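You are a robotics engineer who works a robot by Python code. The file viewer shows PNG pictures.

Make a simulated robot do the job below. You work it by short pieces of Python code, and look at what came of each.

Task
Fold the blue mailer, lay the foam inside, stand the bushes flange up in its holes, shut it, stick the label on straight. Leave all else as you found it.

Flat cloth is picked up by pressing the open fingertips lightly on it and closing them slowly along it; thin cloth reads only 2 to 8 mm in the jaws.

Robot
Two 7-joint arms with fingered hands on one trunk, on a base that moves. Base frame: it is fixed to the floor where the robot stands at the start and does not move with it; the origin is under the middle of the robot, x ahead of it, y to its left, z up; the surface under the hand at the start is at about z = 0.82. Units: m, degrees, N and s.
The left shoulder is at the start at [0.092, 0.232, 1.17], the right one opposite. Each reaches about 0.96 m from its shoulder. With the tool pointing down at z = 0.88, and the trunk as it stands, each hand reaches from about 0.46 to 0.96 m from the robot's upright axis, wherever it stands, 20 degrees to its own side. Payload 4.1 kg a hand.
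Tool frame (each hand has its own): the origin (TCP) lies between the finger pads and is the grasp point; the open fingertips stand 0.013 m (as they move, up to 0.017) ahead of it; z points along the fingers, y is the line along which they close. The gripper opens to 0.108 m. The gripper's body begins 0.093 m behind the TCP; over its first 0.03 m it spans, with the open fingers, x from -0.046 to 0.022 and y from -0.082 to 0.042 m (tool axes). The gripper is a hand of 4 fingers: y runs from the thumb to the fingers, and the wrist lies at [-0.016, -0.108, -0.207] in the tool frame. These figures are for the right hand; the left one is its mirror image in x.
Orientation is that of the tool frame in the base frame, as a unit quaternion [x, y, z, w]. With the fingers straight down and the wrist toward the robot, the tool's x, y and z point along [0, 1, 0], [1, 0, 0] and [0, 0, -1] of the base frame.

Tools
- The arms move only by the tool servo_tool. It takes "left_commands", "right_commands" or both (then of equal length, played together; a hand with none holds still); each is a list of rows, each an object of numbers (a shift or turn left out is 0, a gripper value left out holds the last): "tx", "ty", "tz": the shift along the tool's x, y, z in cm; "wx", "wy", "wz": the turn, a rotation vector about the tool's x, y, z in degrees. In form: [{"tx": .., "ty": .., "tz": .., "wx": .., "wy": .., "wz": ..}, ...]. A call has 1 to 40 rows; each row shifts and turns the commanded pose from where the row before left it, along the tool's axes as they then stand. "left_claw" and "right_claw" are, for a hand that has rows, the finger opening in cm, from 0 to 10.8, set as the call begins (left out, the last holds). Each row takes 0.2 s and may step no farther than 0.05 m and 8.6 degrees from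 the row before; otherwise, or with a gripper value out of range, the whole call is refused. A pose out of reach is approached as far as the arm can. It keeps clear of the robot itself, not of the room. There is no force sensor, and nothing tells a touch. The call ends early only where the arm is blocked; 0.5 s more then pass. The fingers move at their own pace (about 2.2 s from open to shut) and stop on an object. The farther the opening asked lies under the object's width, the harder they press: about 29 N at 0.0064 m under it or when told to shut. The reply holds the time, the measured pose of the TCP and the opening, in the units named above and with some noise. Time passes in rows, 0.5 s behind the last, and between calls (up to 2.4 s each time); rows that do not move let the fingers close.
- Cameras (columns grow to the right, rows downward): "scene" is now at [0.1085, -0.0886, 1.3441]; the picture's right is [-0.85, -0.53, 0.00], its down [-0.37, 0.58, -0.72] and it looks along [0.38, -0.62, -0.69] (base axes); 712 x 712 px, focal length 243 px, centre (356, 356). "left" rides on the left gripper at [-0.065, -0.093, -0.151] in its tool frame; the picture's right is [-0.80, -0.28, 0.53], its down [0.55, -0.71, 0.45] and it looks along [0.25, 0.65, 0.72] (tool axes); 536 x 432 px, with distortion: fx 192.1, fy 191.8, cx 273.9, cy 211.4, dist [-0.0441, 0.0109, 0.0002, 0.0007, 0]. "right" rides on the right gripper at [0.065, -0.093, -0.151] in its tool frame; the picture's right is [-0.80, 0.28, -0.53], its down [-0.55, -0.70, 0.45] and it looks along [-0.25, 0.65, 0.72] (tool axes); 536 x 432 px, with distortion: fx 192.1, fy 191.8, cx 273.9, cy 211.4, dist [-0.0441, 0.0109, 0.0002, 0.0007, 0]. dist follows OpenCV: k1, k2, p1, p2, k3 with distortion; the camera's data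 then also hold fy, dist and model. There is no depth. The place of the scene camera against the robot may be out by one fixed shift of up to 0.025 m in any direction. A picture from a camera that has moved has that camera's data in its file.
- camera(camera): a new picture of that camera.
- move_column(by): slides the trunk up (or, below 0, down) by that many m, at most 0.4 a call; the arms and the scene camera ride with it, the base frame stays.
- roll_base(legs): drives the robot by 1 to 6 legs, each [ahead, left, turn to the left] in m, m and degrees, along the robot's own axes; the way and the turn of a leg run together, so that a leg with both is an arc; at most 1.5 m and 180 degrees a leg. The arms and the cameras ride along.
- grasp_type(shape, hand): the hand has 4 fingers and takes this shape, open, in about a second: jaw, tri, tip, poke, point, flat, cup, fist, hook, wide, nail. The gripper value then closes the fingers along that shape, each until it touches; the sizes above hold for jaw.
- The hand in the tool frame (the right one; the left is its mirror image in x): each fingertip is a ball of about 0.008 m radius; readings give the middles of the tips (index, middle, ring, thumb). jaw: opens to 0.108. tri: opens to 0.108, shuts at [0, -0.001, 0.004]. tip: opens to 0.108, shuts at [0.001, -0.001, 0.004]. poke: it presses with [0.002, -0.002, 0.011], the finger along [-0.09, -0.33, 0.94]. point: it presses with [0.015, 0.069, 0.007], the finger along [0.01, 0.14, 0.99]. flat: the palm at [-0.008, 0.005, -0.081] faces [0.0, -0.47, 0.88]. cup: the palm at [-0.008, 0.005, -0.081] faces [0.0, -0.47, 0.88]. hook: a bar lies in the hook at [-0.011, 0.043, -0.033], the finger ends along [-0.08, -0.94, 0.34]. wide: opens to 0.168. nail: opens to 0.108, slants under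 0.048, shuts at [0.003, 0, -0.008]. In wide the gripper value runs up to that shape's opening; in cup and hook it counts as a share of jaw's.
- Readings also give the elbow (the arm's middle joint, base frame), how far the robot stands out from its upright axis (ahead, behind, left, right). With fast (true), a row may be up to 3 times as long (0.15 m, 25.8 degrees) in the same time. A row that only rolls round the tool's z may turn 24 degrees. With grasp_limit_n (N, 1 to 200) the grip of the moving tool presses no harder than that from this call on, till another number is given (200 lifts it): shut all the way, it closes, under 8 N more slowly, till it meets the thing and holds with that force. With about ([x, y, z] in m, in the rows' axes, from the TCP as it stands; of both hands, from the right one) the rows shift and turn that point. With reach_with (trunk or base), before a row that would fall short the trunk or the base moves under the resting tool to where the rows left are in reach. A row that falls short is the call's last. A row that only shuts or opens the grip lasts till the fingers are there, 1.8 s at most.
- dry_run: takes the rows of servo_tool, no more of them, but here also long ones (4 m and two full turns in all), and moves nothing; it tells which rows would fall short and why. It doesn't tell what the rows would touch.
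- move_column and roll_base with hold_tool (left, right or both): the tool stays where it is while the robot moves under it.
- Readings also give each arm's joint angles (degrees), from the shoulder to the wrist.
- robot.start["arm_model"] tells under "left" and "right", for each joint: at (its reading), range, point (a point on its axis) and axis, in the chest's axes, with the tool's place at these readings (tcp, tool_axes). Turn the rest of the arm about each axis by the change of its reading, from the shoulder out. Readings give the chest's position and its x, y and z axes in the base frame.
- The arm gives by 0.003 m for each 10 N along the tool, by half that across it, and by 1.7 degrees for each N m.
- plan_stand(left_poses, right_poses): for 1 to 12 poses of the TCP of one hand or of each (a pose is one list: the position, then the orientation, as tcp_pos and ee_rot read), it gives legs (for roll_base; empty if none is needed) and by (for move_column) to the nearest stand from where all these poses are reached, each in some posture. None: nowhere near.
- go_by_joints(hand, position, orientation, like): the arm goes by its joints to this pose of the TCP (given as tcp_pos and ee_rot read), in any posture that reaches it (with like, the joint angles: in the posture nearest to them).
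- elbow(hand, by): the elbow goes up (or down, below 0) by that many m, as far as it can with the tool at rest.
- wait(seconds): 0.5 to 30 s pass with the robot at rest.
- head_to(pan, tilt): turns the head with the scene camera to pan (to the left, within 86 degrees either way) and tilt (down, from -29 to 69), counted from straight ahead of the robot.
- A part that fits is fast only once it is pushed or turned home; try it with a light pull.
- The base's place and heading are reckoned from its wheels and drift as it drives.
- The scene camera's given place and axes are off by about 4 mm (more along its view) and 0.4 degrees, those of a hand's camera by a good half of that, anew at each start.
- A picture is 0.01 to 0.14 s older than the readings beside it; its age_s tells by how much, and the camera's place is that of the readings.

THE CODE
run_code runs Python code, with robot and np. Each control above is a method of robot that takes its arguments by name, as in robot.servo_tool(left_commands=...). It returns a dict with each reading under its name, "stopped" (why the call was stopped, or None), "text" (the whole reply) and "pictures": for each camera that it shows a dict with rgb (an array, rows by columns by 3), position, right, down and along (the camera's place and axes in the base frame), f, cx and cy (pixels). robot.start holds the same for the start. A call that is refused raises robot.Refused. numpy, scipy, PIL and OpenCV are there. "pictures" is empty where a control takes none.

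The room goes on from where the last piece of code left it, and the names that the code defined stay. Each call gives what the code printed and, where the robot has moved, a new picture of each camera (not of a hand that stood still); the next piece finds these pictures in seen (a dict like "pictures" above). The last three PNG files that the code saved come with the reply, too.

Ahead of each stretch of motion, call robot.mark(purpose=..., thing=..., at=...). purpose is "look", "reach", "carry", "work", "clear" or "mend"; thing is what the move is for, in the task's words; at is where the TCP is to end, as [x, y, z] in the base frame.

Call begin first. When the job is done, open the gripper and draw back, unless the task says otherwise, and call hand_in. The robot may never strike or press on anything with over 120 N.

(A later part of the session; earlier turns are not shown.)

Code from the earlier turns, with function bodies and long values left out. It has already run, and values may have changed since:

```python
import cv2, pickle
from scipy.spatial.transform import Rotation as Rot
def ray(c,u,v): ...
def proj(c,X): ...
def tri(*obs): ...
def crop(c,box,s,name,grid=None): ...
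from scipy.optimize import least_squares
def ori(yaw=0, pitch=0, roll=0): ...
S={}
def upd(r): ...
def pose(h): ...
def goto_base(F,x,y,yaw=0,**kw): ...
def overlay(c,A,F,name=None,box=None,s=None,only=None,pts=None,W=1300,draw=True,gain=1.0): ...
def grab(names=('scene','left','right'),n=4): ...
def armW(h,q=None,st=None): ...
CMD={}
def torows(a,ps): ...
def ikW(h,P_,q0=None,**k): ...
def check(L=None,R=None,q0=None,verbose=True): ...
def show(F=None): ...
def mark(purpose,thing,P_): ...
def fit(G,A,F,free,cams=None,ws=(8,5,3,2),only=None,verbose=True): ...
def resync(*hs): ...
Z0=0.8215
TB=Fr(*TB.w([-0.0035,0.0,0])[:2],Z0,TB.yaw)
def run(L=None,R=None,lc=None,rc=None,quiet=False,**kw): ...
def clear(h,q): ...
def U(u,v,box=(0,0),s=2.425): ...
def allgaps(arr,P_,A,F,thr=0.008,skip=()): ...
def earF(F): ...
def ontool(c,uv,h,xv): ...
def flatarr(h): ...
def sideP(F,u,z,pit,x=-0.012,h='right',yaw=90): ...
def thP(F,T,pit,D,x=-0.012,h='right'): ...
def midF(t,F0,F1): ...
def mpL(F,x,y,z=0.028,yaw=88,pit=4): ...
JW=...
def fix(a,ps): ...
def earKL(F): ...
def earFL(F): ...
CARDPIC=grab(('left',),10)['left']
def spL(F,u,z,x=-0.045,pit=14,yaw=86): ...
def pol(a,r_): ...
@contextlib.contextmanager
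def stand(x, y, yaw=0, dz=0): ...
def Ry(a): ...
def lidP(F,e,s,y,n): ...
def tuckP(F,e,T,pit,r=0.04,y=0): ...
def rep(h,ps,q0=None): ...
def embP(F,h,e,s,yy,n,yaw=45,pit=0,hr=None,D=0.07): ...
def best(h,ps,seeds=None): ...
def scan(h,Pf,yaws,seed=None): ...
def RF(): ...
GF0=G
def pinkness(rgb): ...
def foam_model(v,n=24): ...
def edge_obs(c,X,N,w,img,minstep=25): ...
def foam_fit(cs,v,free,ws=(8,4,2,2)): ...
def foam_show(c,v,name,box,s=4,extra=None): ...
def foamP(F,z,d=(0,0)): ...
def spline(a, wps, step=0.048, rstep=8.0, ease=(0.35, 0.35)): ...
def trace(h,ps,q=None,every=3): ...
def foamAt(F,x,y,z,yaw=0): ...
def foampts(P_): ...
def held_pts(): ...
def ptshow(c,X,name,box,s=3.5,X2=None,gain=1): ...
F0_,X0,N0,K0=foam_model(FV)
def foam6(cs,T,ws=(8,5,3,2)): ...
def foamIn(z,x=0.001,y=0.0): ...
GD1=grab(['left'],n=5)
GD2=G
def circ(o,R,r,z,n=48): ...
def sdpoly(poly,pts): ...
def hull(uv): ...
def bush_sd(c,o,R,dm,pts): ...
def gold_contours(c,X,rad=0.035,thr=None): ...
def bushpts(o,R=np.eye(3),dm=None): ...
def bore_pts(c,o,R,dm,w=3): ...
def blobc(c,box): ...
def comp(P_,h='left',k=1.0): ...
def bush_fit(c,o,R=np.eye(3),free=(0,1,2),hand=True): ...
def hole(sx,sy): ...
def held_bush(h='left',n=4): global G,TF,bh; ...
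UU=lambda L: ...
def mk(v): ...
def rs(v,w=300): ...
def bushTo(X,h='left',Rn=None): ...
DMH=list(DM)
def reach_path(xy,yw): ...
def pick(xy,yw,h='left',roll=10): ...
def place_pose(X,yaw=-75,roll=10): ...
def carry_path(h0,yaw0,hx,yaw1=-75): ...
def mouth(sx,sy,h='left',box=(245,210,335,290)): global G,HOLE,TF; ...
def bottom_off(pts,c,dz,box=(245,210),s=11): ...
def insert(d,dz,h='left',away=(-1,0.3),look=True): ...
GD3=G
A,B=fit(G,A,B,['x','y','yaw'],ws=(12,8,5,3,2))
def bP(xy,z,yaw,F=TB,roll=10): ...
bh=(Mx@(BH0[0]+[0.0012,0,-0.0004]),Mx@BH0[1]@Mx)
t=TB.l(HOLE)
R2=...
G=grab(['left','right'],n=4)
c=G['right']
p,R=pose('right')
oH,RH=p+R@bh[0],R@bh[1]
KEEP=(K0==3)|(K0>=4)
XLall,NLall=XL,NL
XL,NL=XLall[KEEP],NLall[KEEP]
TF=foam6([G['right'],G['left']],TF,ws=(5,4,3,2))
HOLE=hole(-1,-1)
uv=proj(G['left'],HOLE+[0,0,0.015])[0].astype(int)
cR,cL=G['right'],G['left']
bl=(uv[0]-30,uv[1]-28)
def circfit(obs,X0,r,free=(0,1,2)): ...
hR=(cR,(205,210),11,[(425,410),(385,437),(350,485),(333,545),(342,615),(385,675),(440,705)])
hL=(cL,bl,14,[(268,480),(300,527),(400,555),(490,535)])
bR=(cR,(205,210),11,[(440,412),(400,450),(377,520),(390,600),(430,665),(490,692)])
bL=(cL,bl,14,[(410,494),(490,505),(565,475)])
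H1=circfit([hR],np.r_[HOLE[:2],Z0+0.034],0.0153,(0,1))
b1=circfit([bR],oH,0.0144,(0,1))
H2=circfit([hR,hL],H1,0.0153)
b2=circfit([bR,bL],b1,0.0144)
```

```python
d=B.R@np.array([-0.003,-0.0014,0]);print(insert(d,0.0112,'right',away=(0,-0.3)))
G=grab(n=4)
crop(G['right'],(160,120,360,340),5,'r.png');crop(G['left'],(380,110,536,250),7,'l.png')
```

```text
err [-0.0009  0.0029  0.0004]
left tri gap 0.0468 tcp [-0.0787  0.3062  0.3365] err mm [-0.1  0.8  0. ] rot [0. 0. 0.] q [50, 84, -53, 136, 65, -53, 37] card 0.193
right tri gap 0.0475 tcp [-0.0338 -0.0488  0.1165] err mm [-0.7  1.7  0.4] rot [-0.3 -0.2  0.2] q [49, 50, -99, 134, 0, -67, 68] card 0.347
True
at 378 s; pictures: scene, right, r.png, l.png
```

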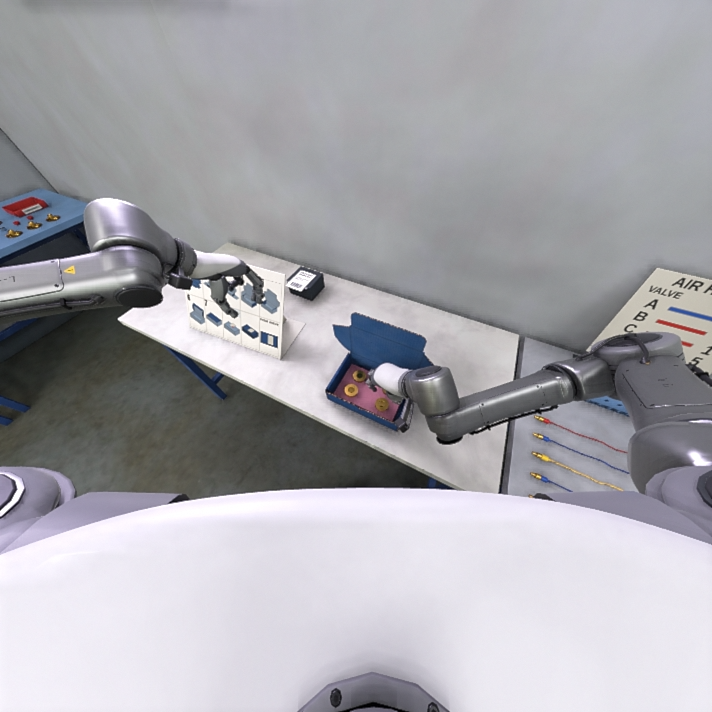

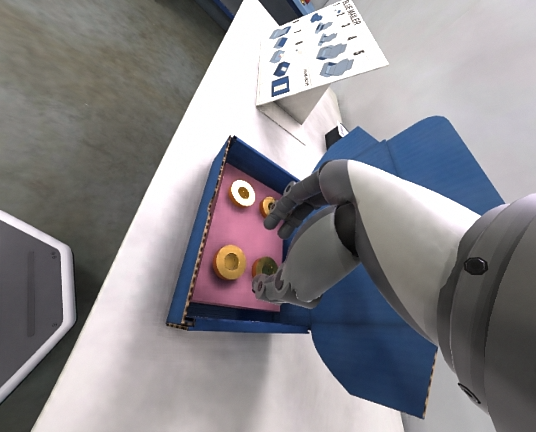

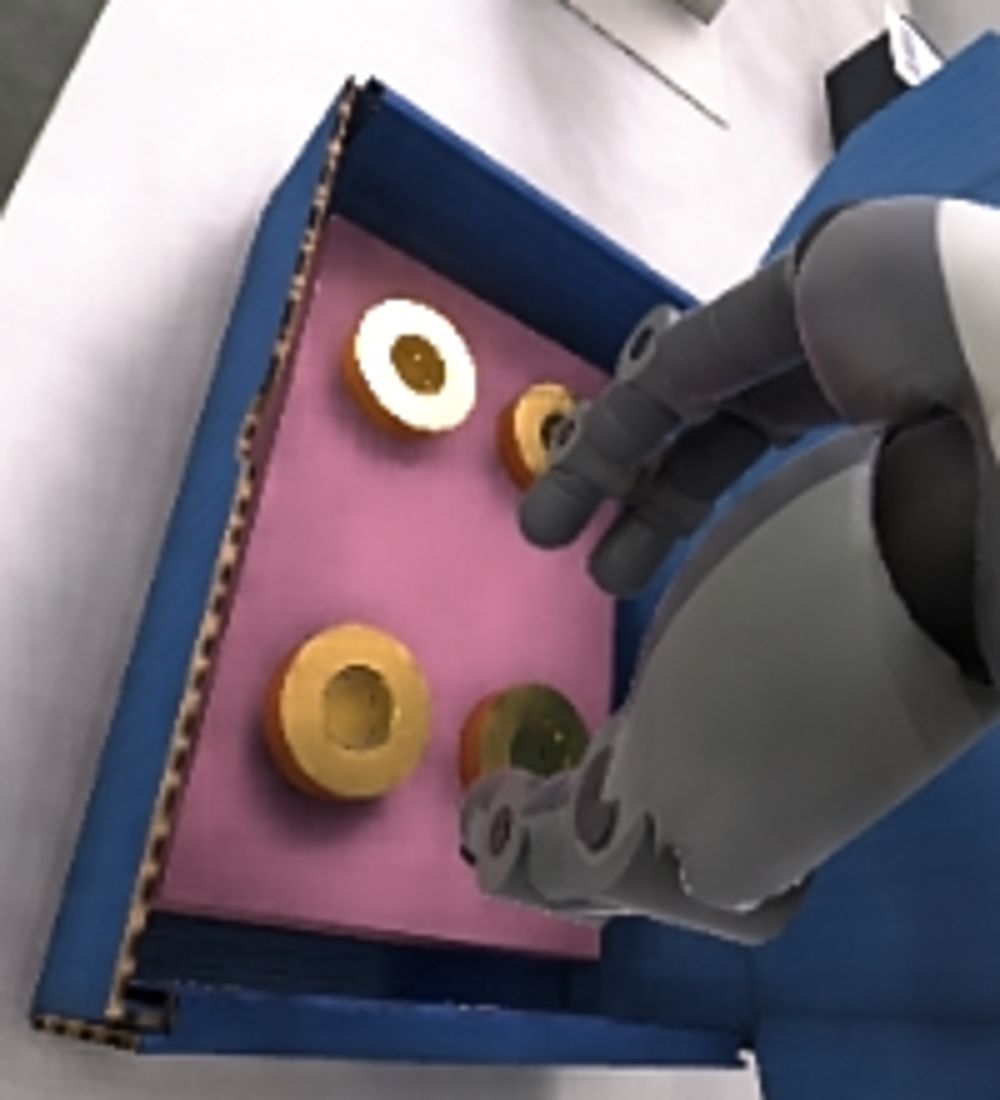

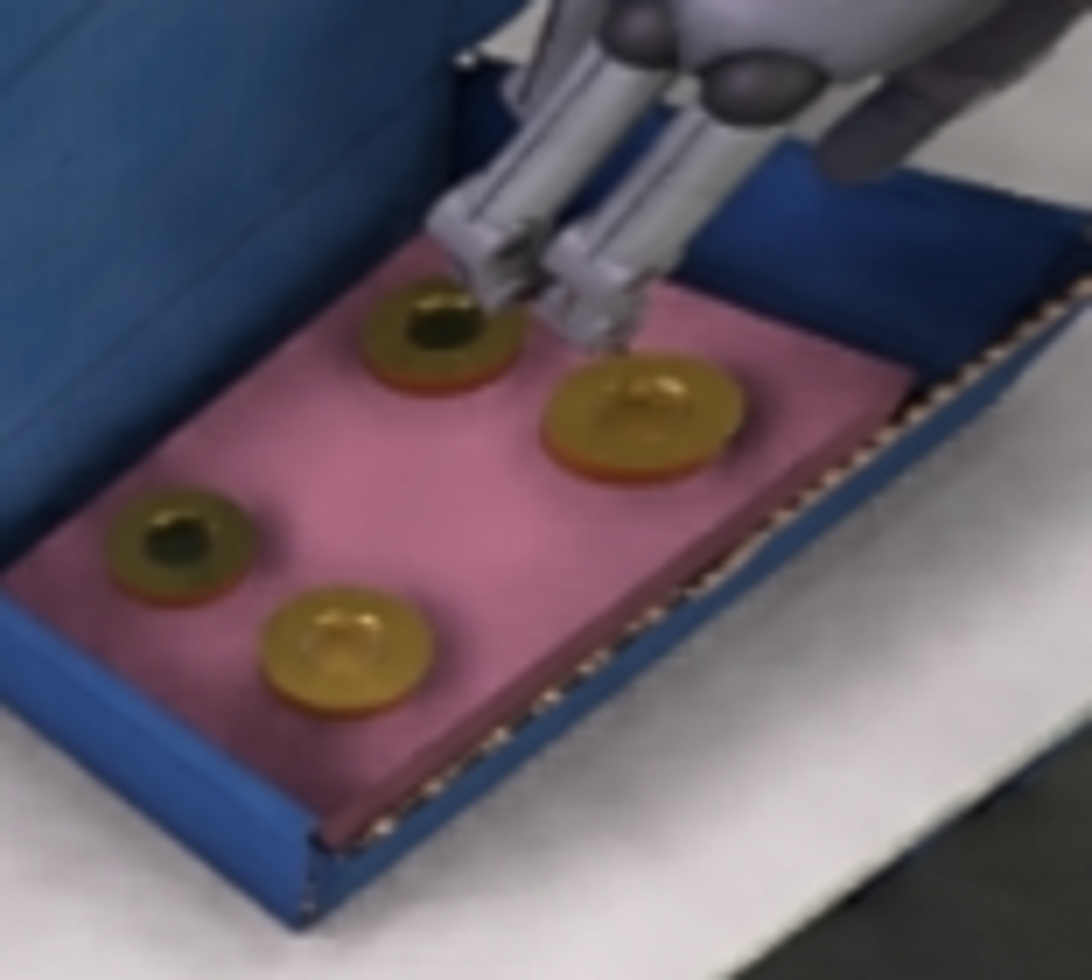

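```python
for nm,a,b in[('FR',(355,708),(647,408)),('FL',(417,365),(347,643)),('RR',(548,740),(443,330)),('RL',(560,430),(180,540))]:
    X,e=tri((G['right'],*U(*a,(160,120),5)),(G['left'],*U(*b,(380,110),7)));print(nm,B.l(X).round(4),e)
A,B=fit(G,A,B,['x','y','yaw','lid','K'],cams=['left','right'])
overlay(G['right'],A,B,'r.png');overlay(G['left'],A,B,'l.png')
```

```text
FR [-0.0328 -0.0475  0.0417] [0.6, 0.4]
FL [-0.0327  0.0575  0.0419] [0.4, 0.3]
RR [ 0.0248 -0.0429  0.0454] [0.4, 0.3]
RL [0.0238 0.0593 0.0442] [1.0, 0.7]
{'left': (310, 0.5), 'right': (226, 0.36)} pose [-0.1471 -0.0363  0.    ] -0.11 z 0.8215 {'K': 83.8, 'lid': 11.2, 'dR': 23.5, 'eKR': 90.0, 'eKL': 90.0, 'T': 0.0, 'dL': 1.4, 'F': 84.0, 'eFL': 90.0, 'eFR': 90.0, 'oR': 89.0, 'rollR': 180.0, 'oL': 90.0, 'sL': 41.4, 'iL': 0.0, 'rollL': 180.0}
at 378 s; pictures: r.png, l.png
```

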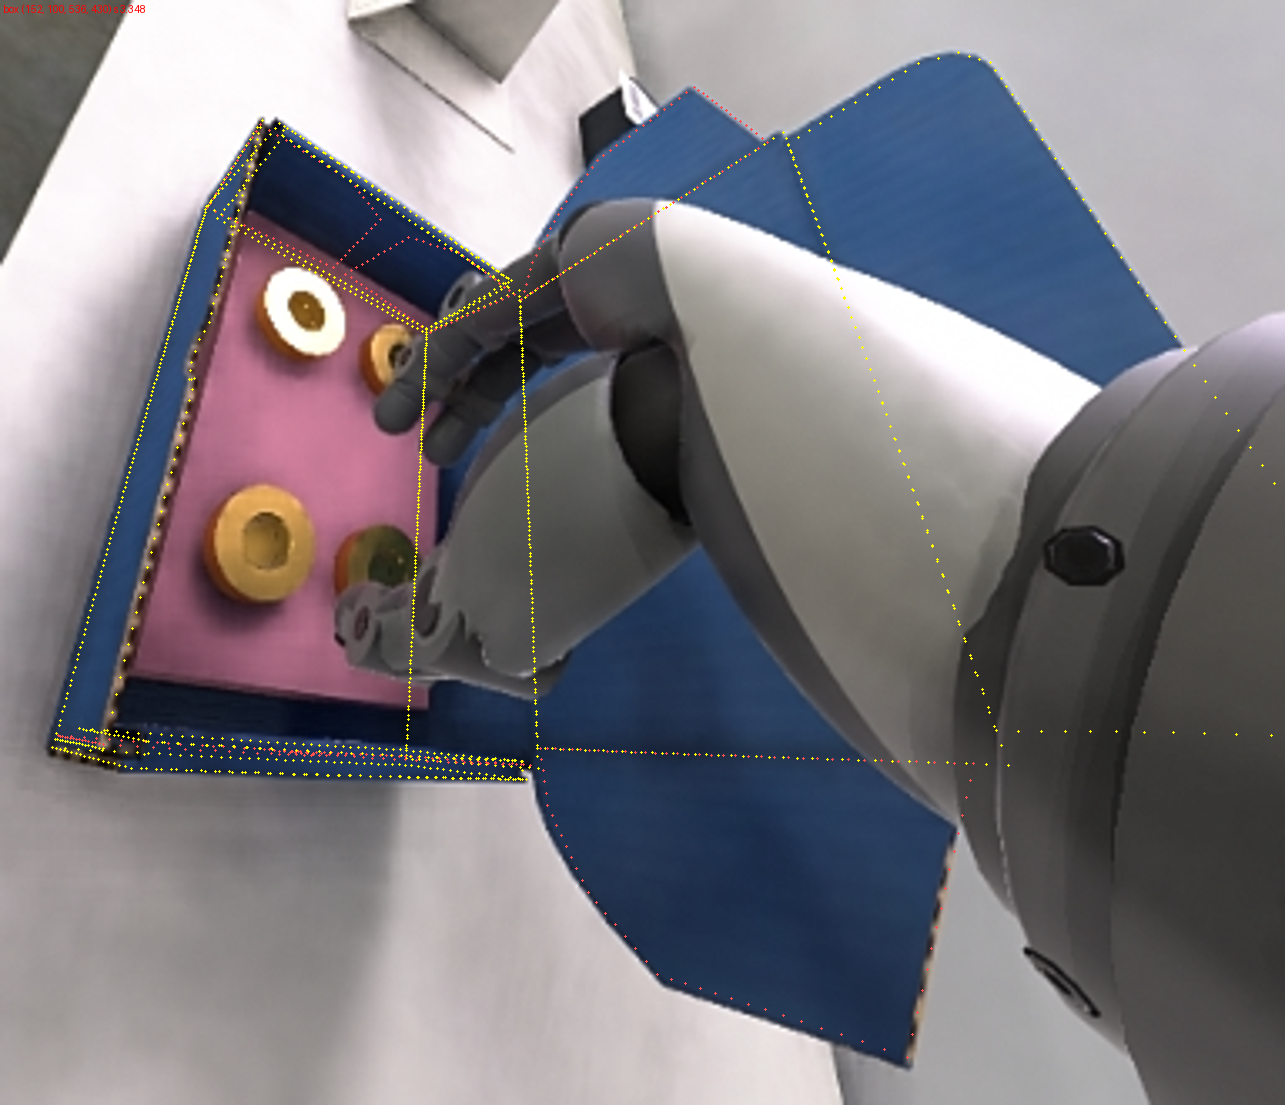

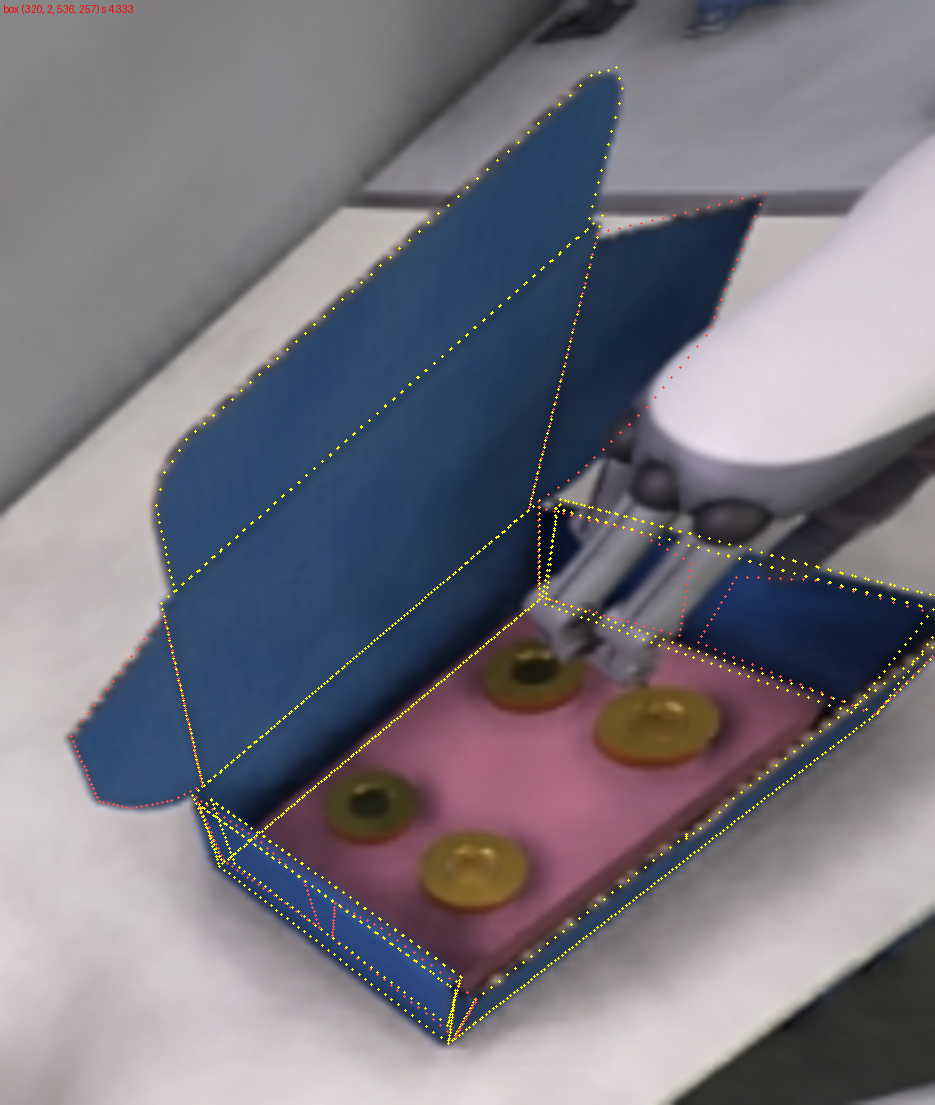

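```python
XL,NL=XLall,NLall
crop(GD2['left'],(295,25,440,180),7,'d2.png',grid=10);crop(GD1['left'],(320,125,430,225),10,'d1.png',grid=10);crop(GD3['left'],(230,85,315,190),10,'d3.png',grid=10)
```

```text
at 378 s; pictures: d2.png, d1.png, d3.png
```

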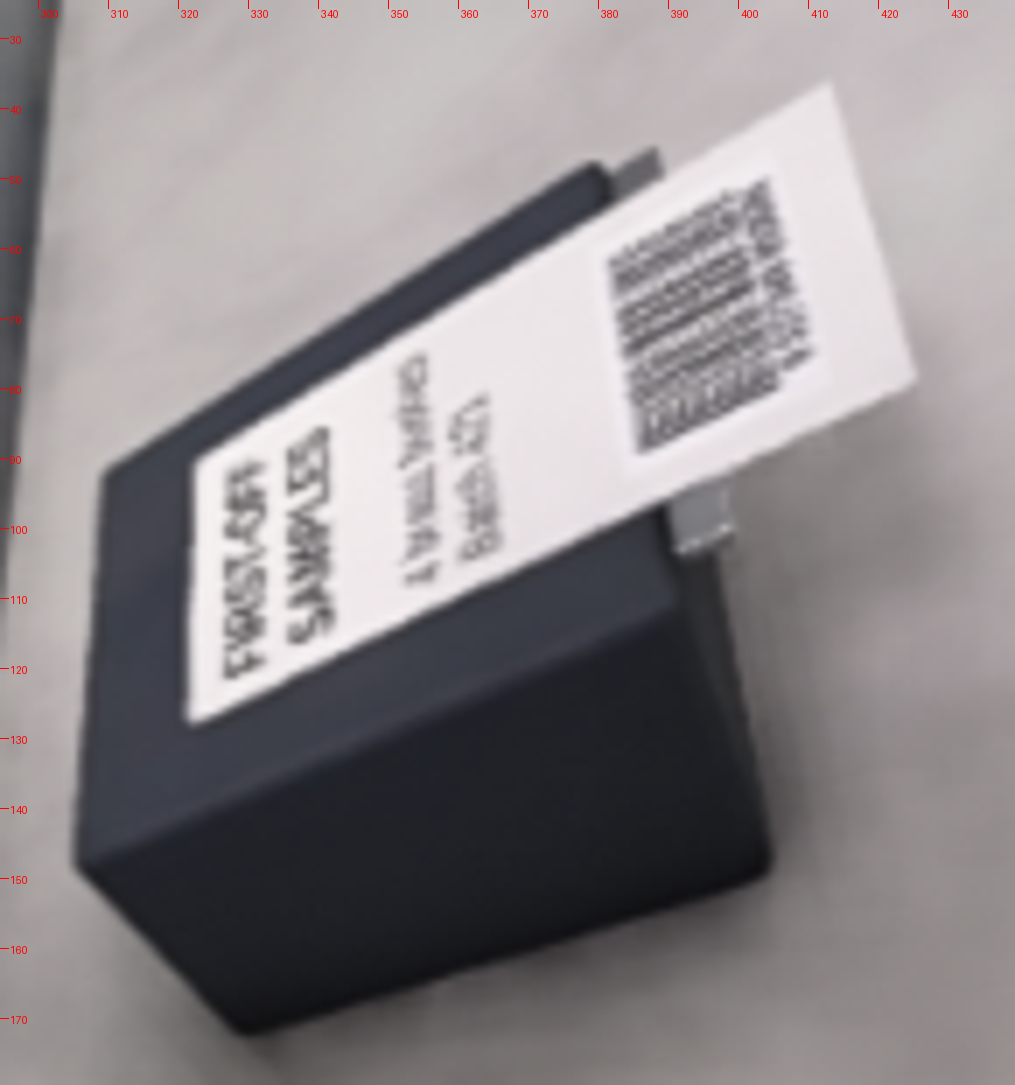

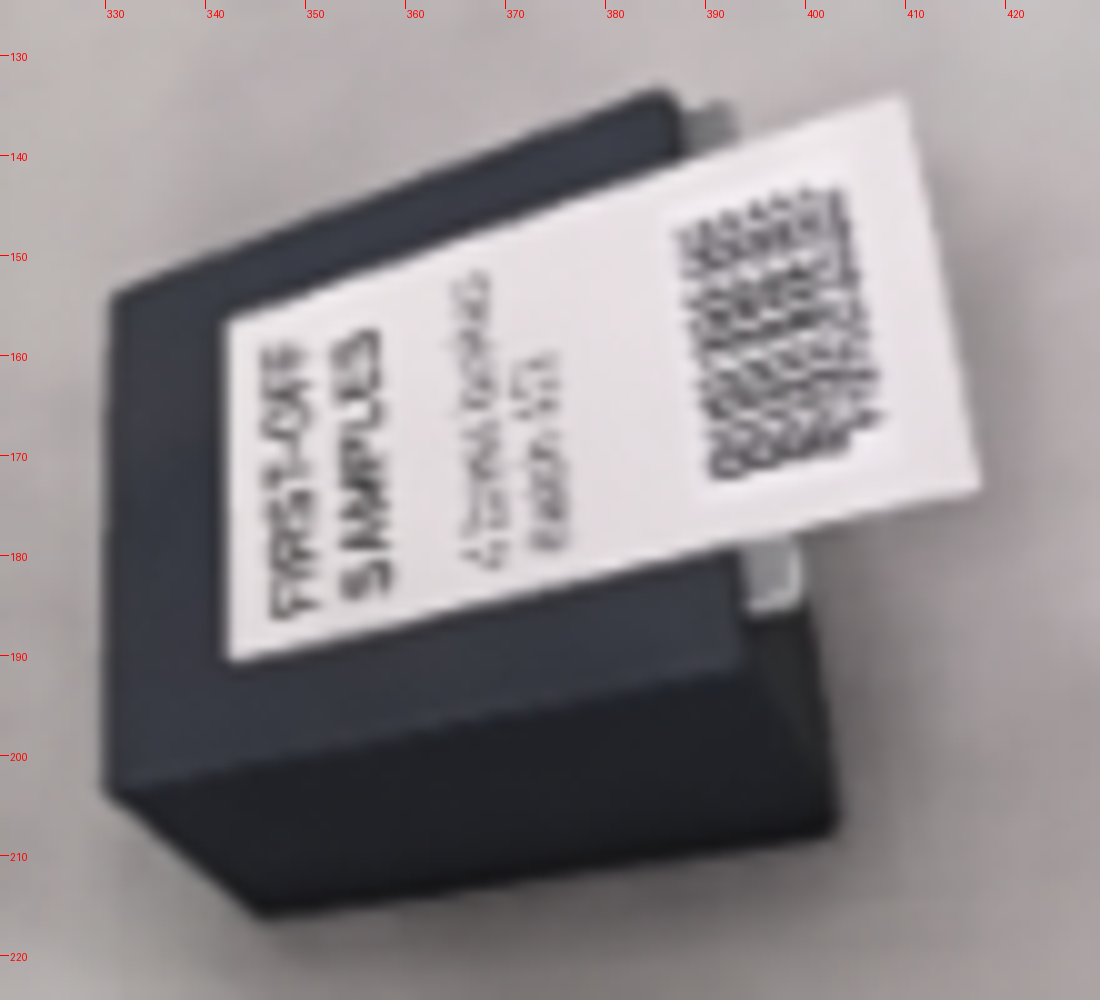

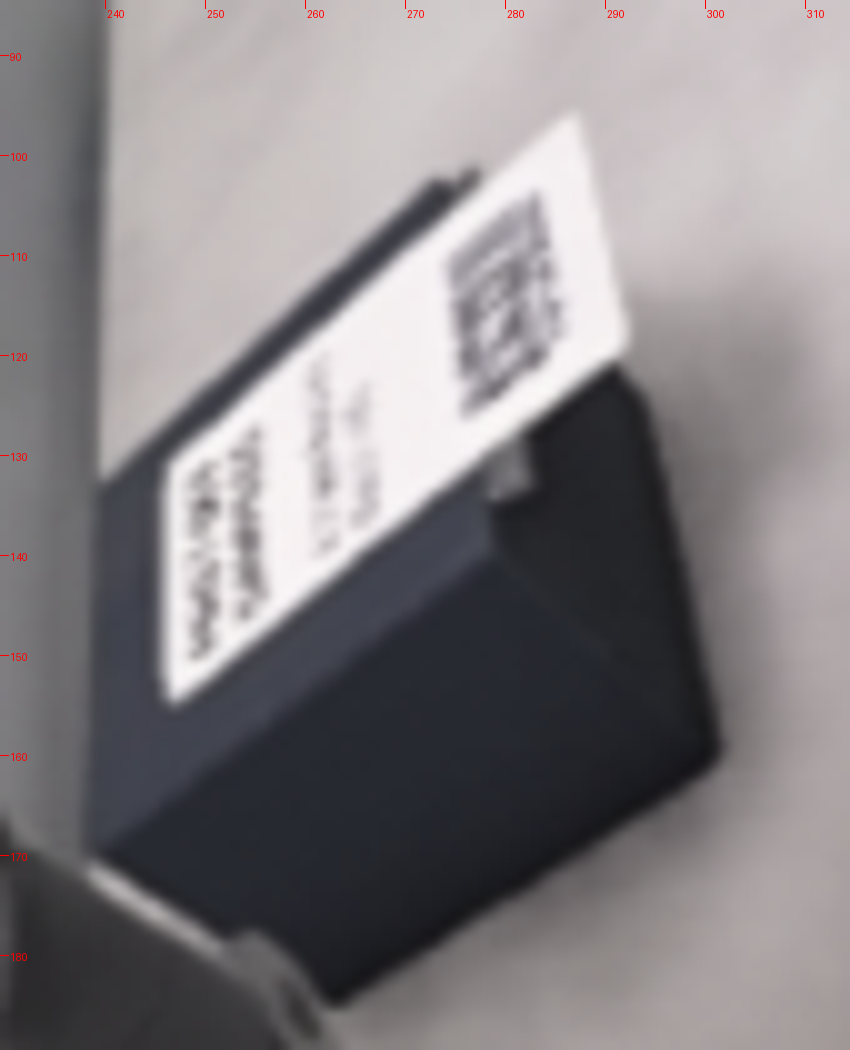

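```python
def t3(a,b,c_):
    o=[(GD2['left'],*U(*a,(295,25),7)),(GD1['left'],*U(*b,(320,125),10))]
    if c_: o.append((GD3['left'],*U(*c_,(230,85),10)))
    o.append(None);X,e=tri(*o[:-1]);return TB.l(X).round(4),e
LAB={}
for nm,a,b,c_ in[('RL',(188,727),(227,662),(168,712)),('RR',(195,460),(225,320),(160,462)),('FR',(832,80),(905,92),(578,108)),('FL',(919,380),(983,490),(633,340)),('peelL',(735,540),(805,605),(537,490)),('peelR',(658,147),(733,100),(477,168)),('bodyFL',(685,600),(745,665),(495,545)),('bodyRL',(75,868),(103,795),None),('botFL',(775,875),(840,833),(725,760))]:
    LAB[nm]=t3(a,b,c_);print(nm,*LAB[nm])
c=CARDPIC;crop(c,(110,255,240,365),9,'card.png')
crop(GF0['right'],(0,0,170,130),7,'card2.png');crop(GF0['scene'],(320,385,420,440),12,'card3.png')
```

```text
RL [0.2405 0.4647 0.071 ] [0.8, 0.3, 0.3]
RR [0.237  0.3899 0.0746] [1.2, 0.4, 0.6]
FR [0.1218 0.3921 0.0716] [1.0, 0.4, 0.4]
FL [0.1233 0.4687 0.0714] [0.8, 0.4, 0.3]
peelL [0.1489 0.479  0.0674] [1.0, 0.4, 0.5]
peelR [0.146  0.3802 0.0711] [0.8, 0.5, 0.5]
bodyFL [0.1573 0.4889 0.0702] [1.9, 0.8, 0.6]
bodyRL [0.2687 0.4829 0.0655] [0.1, 0.1]
botFL [ 0.1576  0.4892 -0.0013] [1.2, 0.6, 0.5]
at 378 s; pictures: card.png, card2.png, card3.png
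```

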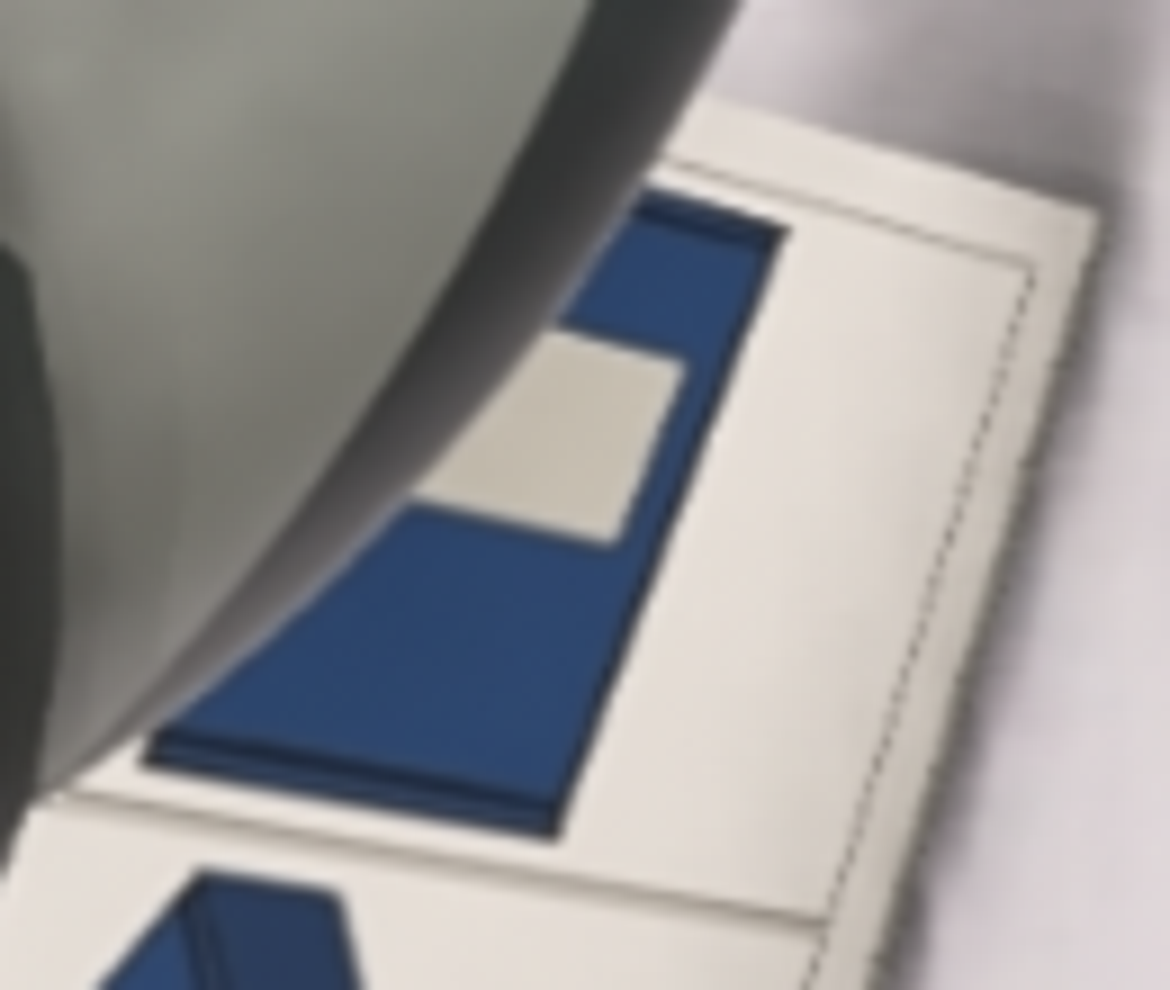

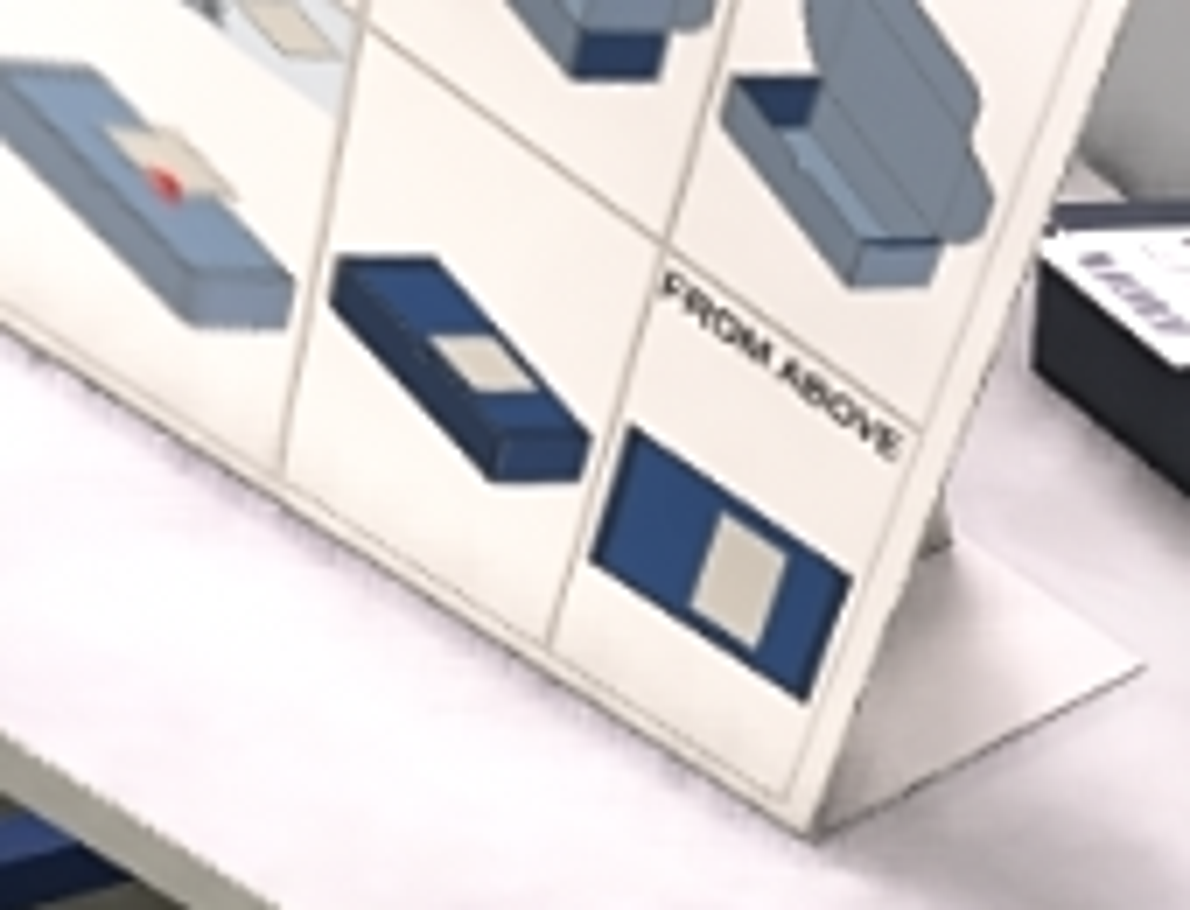

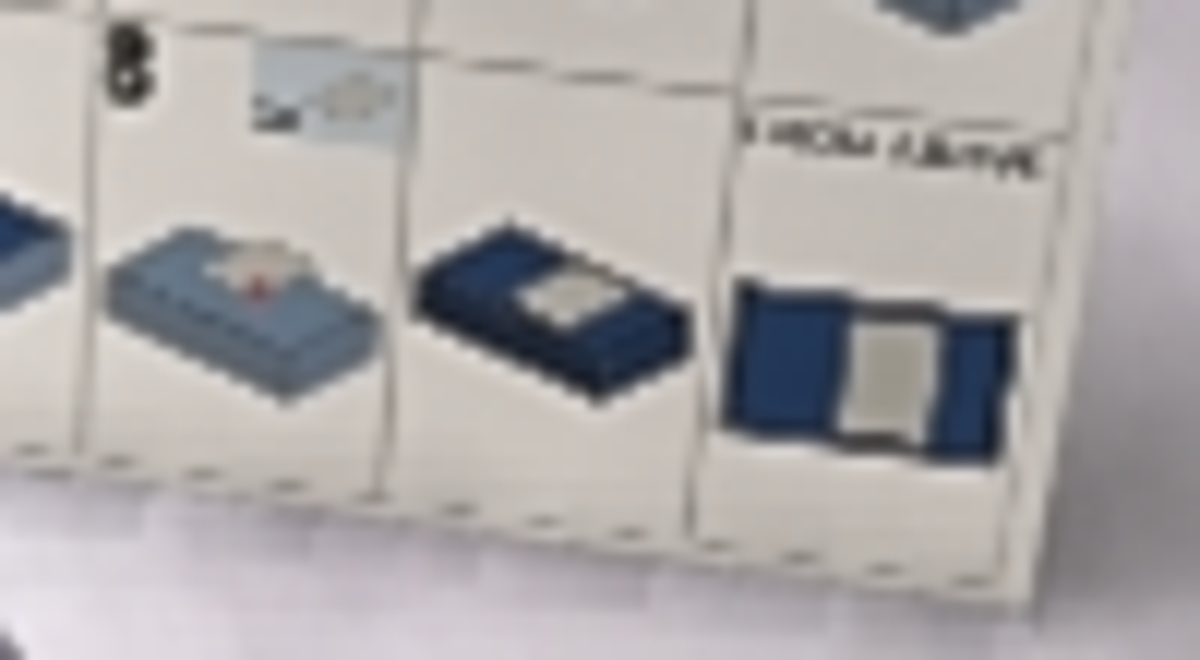

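```python
def und(c,u,v): d=ray(c,u,v);return [d@c['right']/(d@c['along']),d@c['down']/(d@c['along'])]
c=GF0['right'];f_=lambda L:np.float32([und(c,*U(u,v,(0,0),7)) for u,v in L])
Hm=cv2.getPerspectiveTransform(f_([(633,425),(853,577),(806,703),(588,560)]),np.float32([[0.078,0.1212],[0.078,-0.1212],[-0.078,-0.1212],[-0.078,0.1212]]))
LC=cv2.perspectiveTransform(f_([(725,510),(787,555),(757,651),(692,606)])[None],Hm)[0];print(LC,LC.mean(0))
c=CARDPIC;o_=TB.w([-0.155,0.312,0]);nn=np.cross(TB.R@[-0.0323,0.418,0],TB.R@[0.145,0.012,0.261])
def onpl(u,v):
    d=ray(c,*U(u,v,(110,255),9));return c['position']+d*((o_-c['position'])@nn)/(d@nn)
a,b=onpl(557,840),onpl(790,228);print([round(0.1212-0.2424*((onpl(*q)-a)@(b-a))/((b-a)@(b-a)),4) for q in[(615,547),(686,361)]])
JOPEN=np.array([[x,y,z,r] for x in(-0.028,-0.01,0.009) for y,z,r in[(0.062,0.004,0.008),(0.066,-0.016,0.009),(0.066,-0.04,0.01),(0.051,-0.062,0.01),(0.036,-0.084,0.013)]]+[[-0.007,-0.061,0.002,0.009],[-0.006,-0.06,-0.018,0.01],[-0.004,-0.054,-0.046,0.012],[0,-0.04,-0.08,0.02]]+JW[19:].tolist())
def jaw(g,h='right'):
    a=JW+(JOPEN-JW)*(g-0.024)/0.084;a=np.vstack([a,(a[15:18]+a[16:19])/2])
    if h=='left': a=a*[-1,1,1,1]
    return a
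LL=0.1495
def hinge(K=86): return np.array([0.0763+0.0696*np.cos(np.radians(K)),0.0015+0.0696*np.sin(np.radians(K))])
def lidP(F,e,s,y,n,K=86):
    e=np.radians(e);hx,hz=hinge(K);return np.array([hx-s*np.cos(e)+n*np.sin(e),y,hz+s*np.sin(e)+n*np.cos(e)])
def AE(e,K=86,**k): return {**A,'K':K,'lid':180-K-e,**k}
def tuckP(F,e,T,pit,r=0.04,y=-0.03,yaw=0,K=85):
    p=lidP(F,e,LL+r*np.cos(np.radians(T)),y,-r*np.sin(np.radians(T)),K);R=F.R@Ry(pit)@ori(yaw);return F.w(p)-R@np.array([0,0,0.0035]),R
def flapP(F,h,e,phi,s=0.105,d=0.044,yaw=40,pit=12,hr=0,g=0.065,K=86):
    sy=-1 if h=='right' else 1;ph=np.radians(phi);R=F.R@Ry(hr)@ori(-sy*yaw,pit)
    p=lidP(F,e,s,sy*(0.1101+d*np.cos(ph)+0.0095*np.sin(ph)),-d*np.sin(ph)+0.0095*np.cos(ph),K)
    return F.w(p)-R@jaw(g,h)[15,:3],R
TK=[(85,0,5),(86,10,30),(88,25,45),(93,50,57),(98,75,66),(103,100,75),(106,118,81),(108,132,86)]
for st in[(-0.80,-0.035,0,0),(-0.80,-0.035,0,-0.1),(-0.84,-0.035,0,-0.1),(-0.84,-0.035,0,-0.2),(-0.86,0.02,0,-0.1)]:
    with stand(*st):
        print(st);print('  tuck',*best('right',[tuckP(B,*k) for k in TK],seeds=[[60,50,-100,110,10,-60,110],[40,40,-70,110,-10,-60,120]]))
        for h in('left','right'): print('  flap',h,*best(h,[flapP(B,h,87,0),flapP(B,h,87,100),flapP(B,h,35,97,s=0.115,d=0.035,hr=-30)],seeds=[[50,50,-80,110,20,-50,50]]))
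```

```text
[[ 0.0578  0.0168]
 [ 0.0554 -0.0532]
 [-0.0582 -0.0577]
 [-0.0562  0.016 ]] [-0.0003 -0.0195]
[np.float64(0.0178), np.float64(-0.0573)]
(-0.8, -0.035, 0, 0)
  tuck err 0.217 mg 2 card 0.345 wall 0.319 tab 0.200 [  83.    2.  -64.    8.   89. -113.   25.]
  flap left err 0.000 mg 44 card 0.148 wall 0.343 tab 0.147 [ 17.  34. -50. 100. -25. -24.  44.]
  flap right err 0.000 mg 44 card 0.405 wall 0.342 tab 0.149 [ 17.  33. -49. 100. -24. -23.  43.]
(-0.8, -0.035, 0, -0.1)
  tuck err 0.204 mg 1 card 0.345 wall 0.310 tab 0.174 [  89.    4.  -59.    8.   89. -114.   27.]
  flap left err 0.000 mg 30 card 0.148 wall 0.343 tab 0.143 [ 29.  45. -57. 114. -16. -37.  50.]
  flap right err 0.000 mg 30 card 0.405 wall 0.342 tab 0.144 [ 29.  45. -57. 114. -16. -37.  50.]
(-0.84, -0.035, 0, -0.1)
  tuck err 0.238 mg 1 card 0.354 wall 0.338 tab 0.178 [  86.    9.  -56.   19.   91. -114.   34.]
  flap left err 0.000 mg 36 card 0.148 wall 0.343 tab 0.146 [ 32.  42. -55. 108. -12. -34.  47.]
  flap right err 0.000 mg 36 card 0.405 wall 0.342 tab 0.147 [ 32.  42. -55. 108. -11. -33.  46.]
(-0.84, -0.035, 0, -0.2)
  tuck err 0.248 mg 1 card 0.356 wall 0.338 tab 0.168 [  95.    9.  -55.   12.   90. -114.   32.]
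  flap left err 0.000 mg 26 card 0.148 wall 0.343 tab 0.143 [ 44.  51. -60. 118.  -2. -43.  51.]
  flap right err 0.000 mg 26 card 0.405 wall 0.342 tab 0.144 [ 44.  51. -59. 118.  -1. -42.  51.]
(-0.86, 0.02, 0, -0.1)
  tuck err 0.255 mg 1 card 0.356 wall 0.338 tab 0.191 [  88.   11.  -61.   15.   90. -114.   27.]
  flap left err 0.000 mg 42 card 0.148 wall 0.343 tab 0.145 [ 37.  35. -58. 102. -13. -37.  48.]
  flap right err 0.000 mg 39 card 0.405 wall 0.342 tab 0.150 [ 29.  46. -50. 105.  -5. -26.  41.]
at 378 s; pictures: none, as the robot has not moved
```

```python
def tuckP(F,e,T,pit,r=0.04,y=-0.03,yaw=0,K=85):
    p=lidP(F,e,LL+r*np.cos(np.radians(T)),y,-r*np.sin(np.radians(T)),K);R=F.R@Ry(-pit)@ori(yaw);return F.w(p)-R@np.array([0,0,0.0035]),R
for st in[(-0.80,-0.035,0,0),(-0.80,-0.035,0,-0.1),(-0.84,-0.035,0,-0.1),(-0.84,-0.035,0,-0.2),(-0.86,0.04,0,-0.1),(-0.86,-0.035,0,0)]:
    with stand(*st):
        print(st)
        for q0 in[[60,50,-100,110,10,-60,110],[20,40,-40,110,-30,-50,110]]:
            q=np.array(q0,float);o=[]
            for p in fix(tuckP(B,*TK[0]),[tuckP(B,*k) for k in TK]):
                q,e,mg,_=ikW('right',p,q,it=20,ctr=0.05);o.append((e,mg,*clear('right',q)))
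            o=np.array(o);print('   err %.3f mg %.0f tab %.3f'%(o[:,0].max(),o[:,1].min(),o[:,4].min()),q.round(),'elbow',TB.l(armW('right',q)[2][3]).round(2))
for k in TK: print(k,B.l(tuckP(B,*k)[0]).round(3),allgaps(jaw(0.003),tuckP(B,*k),AE(k[0],85,T=k[1]),B,0.012))
```

```text
(-0.8, -0.035, 0, 0)
   err 0.000 mg 30 tab 0.022 [ 44.  15. -79.  48. -82. -82. 142.] elbow [-0.45 -0.31  0.28]
   err 0.000 mg 30 tab 0.021 [ 41.  14. -71.  47. -90. -78. 142.] elbow [-0.46 -0.31  0.26]
(-0.8, -0.035, 0, -0.1)
   err 0.000 mg 28 tab 0.011 [ 49.  24. -79.  69. -75. -80. 128.] elbow [-0.42 -0.36  0.22]
   err 0.000 mg 24 tab 0.010 [ 44.  22. -70.  68. -82. -75. 127.] elbow [-0.44 -0.35  0.19]
(-0.84, -0.035, 0, -0.1)
   err 0.000 mg 35 tab 0.015 [ 52.  21. -79.  60. -73. -78. 134.] elbow [-0.45 -0.34  0.23]
   err 0.000 mg 30 tab 0.014 [ 47.  20. -70.  59. -82. -72. 133.] elbow [-0.47 -0.33  0.21]
(-0.84, -0.035, 0, -0.2)
   err 0.000 mg 31 tab 0.008 [ 59.  28. -80.  75. -64. -78. 123.] elbow [-0.42 -0.37  0.18]
   err 0.000 mg 24 tab 0.006 [ 53.  26. -69.  74. -71. -71. 121.] elbow [-0.44 -0.37  0.15]
(-0.86, 0.04, 0, -0.1)
   err 0.000 mg 32 tab 0.019 [ 49.  28. -74.  60. -78. -73. 140.] elbow [-0.48 -0.31  0.23]
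   err 0.000 mg 33 tab 0.019 [ 44.  26. -63.  60. -87. -67. 139.] elbow [-0.5  -0.3   0.21]
(-0.86, -0.035, 0, 0)
   err 0.000 mg 18 tab 0.033 [ 49.   8. -81.  27. -79. -78. 154.] elbow [-0.49 -0.25  0.29]
   err 0.000 mg 18 tab 0.033 [ 48.   7. -73.  27. -88. -75. 154.] elbow [-0.49 -0.25  0.29]
(85, 0, 5) [ 0.066 -0.03   0.263] {'T': (-0.8, 15)}
(86, 10, 30) [ 0.061 -0.03   0.262] {'T': (-1.1, 15)}
(88, 25, 45) [ 0.057 -0.03   0.258] {'T': (-1.1, 15)}
(93, 50, 57) [ 0.058 -0.03   0.249] {'T': (-0.8, 15)}
(98, 75, 66) [ 0.063 -0.03   0.236] {'T': (-0.7, 15)}
(103, 100, 75) [ 0.073 -0.03   0.22 ] {'T': (-0.9, 15)}
(106, 118, 81) [ 0.081 -0.03   0.207] {'T': (-1.4, 15)}
(108, 132, 86) [ 0.089 -0.03   0.197] {'F': (-1.8, 21), 'T': (-1.9, 15)}
at 378 s; pictures: none, as the robot has not moved
```

```python
cur=TB.l([*S['robot x, y, heading'][:2],Z0]);h0=S['robot x, y, heading'][2]-TB.yaw
for t in np.linspace(0,1,6):
    with stand(cur[0]+(-0.82-cur[0])*t,cur[1]+(-0.036-cur[1])*t,h0*(1-t)): print(round(t,1),B.l(pose('right')[0]).round(3),allgaps(jaw(0.047),pose('right'),A,B,0.02),round(clear('left',S['left_joint angles'])[0],3))
mark('reach','mailer tuck',B.w([0.066,-0.03,0.263]))
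r=goto_base(TB,-0.82,-0.036,0);print(r['stopped'])
upd(robot.grasp_type(shape='jaw',hand='right'));upd(robot.grasp_type(shape='jaw',hand='left'))
resync();print(TB.l([*S['robot x, y, heading'][:2],Z0]),S['robot x, y, heading'][2]-TB.yaw)
G=grab(n=5)
for k in('scene','left','right'): fit(G,A,B,['x','y','yaw'],cams=[k],ws=(12,8,5,3,2))
A,B=fit(G,A,B,['x','y','yaw'],ws=(12,8,5,3,2));show()
overlay(G['scene'],A,B,'s.png');overlay(G['left'],A,B,'l.png');overlay(G['right'],A,B,'r.png')
```

```text
0.0 [-0.034 -0.05   0.116] {} 0.193
0.2 [-0.07  -0.055  0.116] {} 0.197
0.4 [-0.11  -0.061  0.116] {} 0.205
0.6 [-0.153 -0.067  0.116] {} 0.218
0.8 [-0.199 -0.073  0.116] {} 0.235
1.0 [-0.25  -0.078  0.116] {} 0.257
None
[-0.8252 -0.0351  0.    ] -0.12502676699136828
{'scene': (424, 0.39)} pose [-0.1458 -0.0366  0.    ] -0.78 z 0.8215 {'K': 83.8, 'lid': 11.2, 'dR': 23.5, 'eKR': 90.0, 'eKL': 90.0, 'T': 0.0, 'dL': 1.4, 'F': 84.0, 'eFL': 90.0, 'eFR': 90.0, 'oR': 89.0, 'rollR': 180.0, 'oL': 90.0, 'sL': 41.4, 'iL': 0.0, 'rollL': 180.0}
{'left': (393, 0.41)} pose [-0.1493 -0.0378  0.    ] -0.48 z 0.8215 {'K': 83.8, 'lid': 11.2, 'dR': 23.5, 'eKR': 90.0, 'eKL': 90.0, 'T': 0.0, 'dL': 1.4, 'F': 84.0, 'eFL': 90.0, 'eFR': 90.0, 'oR': 89.0, 'rollR': 180.0, 'oL': 90.0, 'sL': 41.4, 'iL': 0.0, 'rollL': 180.0}
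{'right': (197, 0.41)} pose [-0.1497 -0.0351  0.    ] -0.69 z 0.8215 {'K': 83.8, 'lid': 11.2, 'dR': 23.5, 'eKR': 90.0, 'eKL': 90.0, 'T': 0.0, 'dL': 1.4, 'F': 84.0, 'eFL': 90.0, 'eFR': 90.0, 'oR': 89.0, 'rollR': 180.0, 'oL': 90.0, 'sL': 41.4, 'iL': 0.0, 'rollL': 180.0}
{'scene': (415, 0.59), 'left': (393, 0.44), 'right': (193, 0.57)} pose [-0.1489 -0.0367  0.    ] -0.53 z 0.8215 {'K': 83.8, 'lid': 11.2, 'dR': 23.5, 'eKR': 90.0, 'eKL': 90.0, 'T': 0.0, 'dL': 1.4, 'F': 84.0, 'eFL': 90.0, 'eFR': 90.0, 'oR': 89.0, 'rollR': 180.0, 'oL': 90.0, 'sL': 41.4, 'iL': 0.0, 'rollL': 180.0}
left jaw gap 0.1038 tcp [-0.1319  0.2582  0.3369] err mm [0.7 1.2 0.6] rot [0. 0. 0.] q [50, 84, -53, 136, 65, -53, 37] card 0.259
right jaw gap 0.1062 tcp [-0.2499 -0.081   0.1173] err mm [-0.1  0.8  0.8] rot [0. 0. 0.] q [49, 50, -99, 134, 0, -67, 67] card 0.457
at 382 s; pictures: scene, right, left, s.png, l.png, r.png
```

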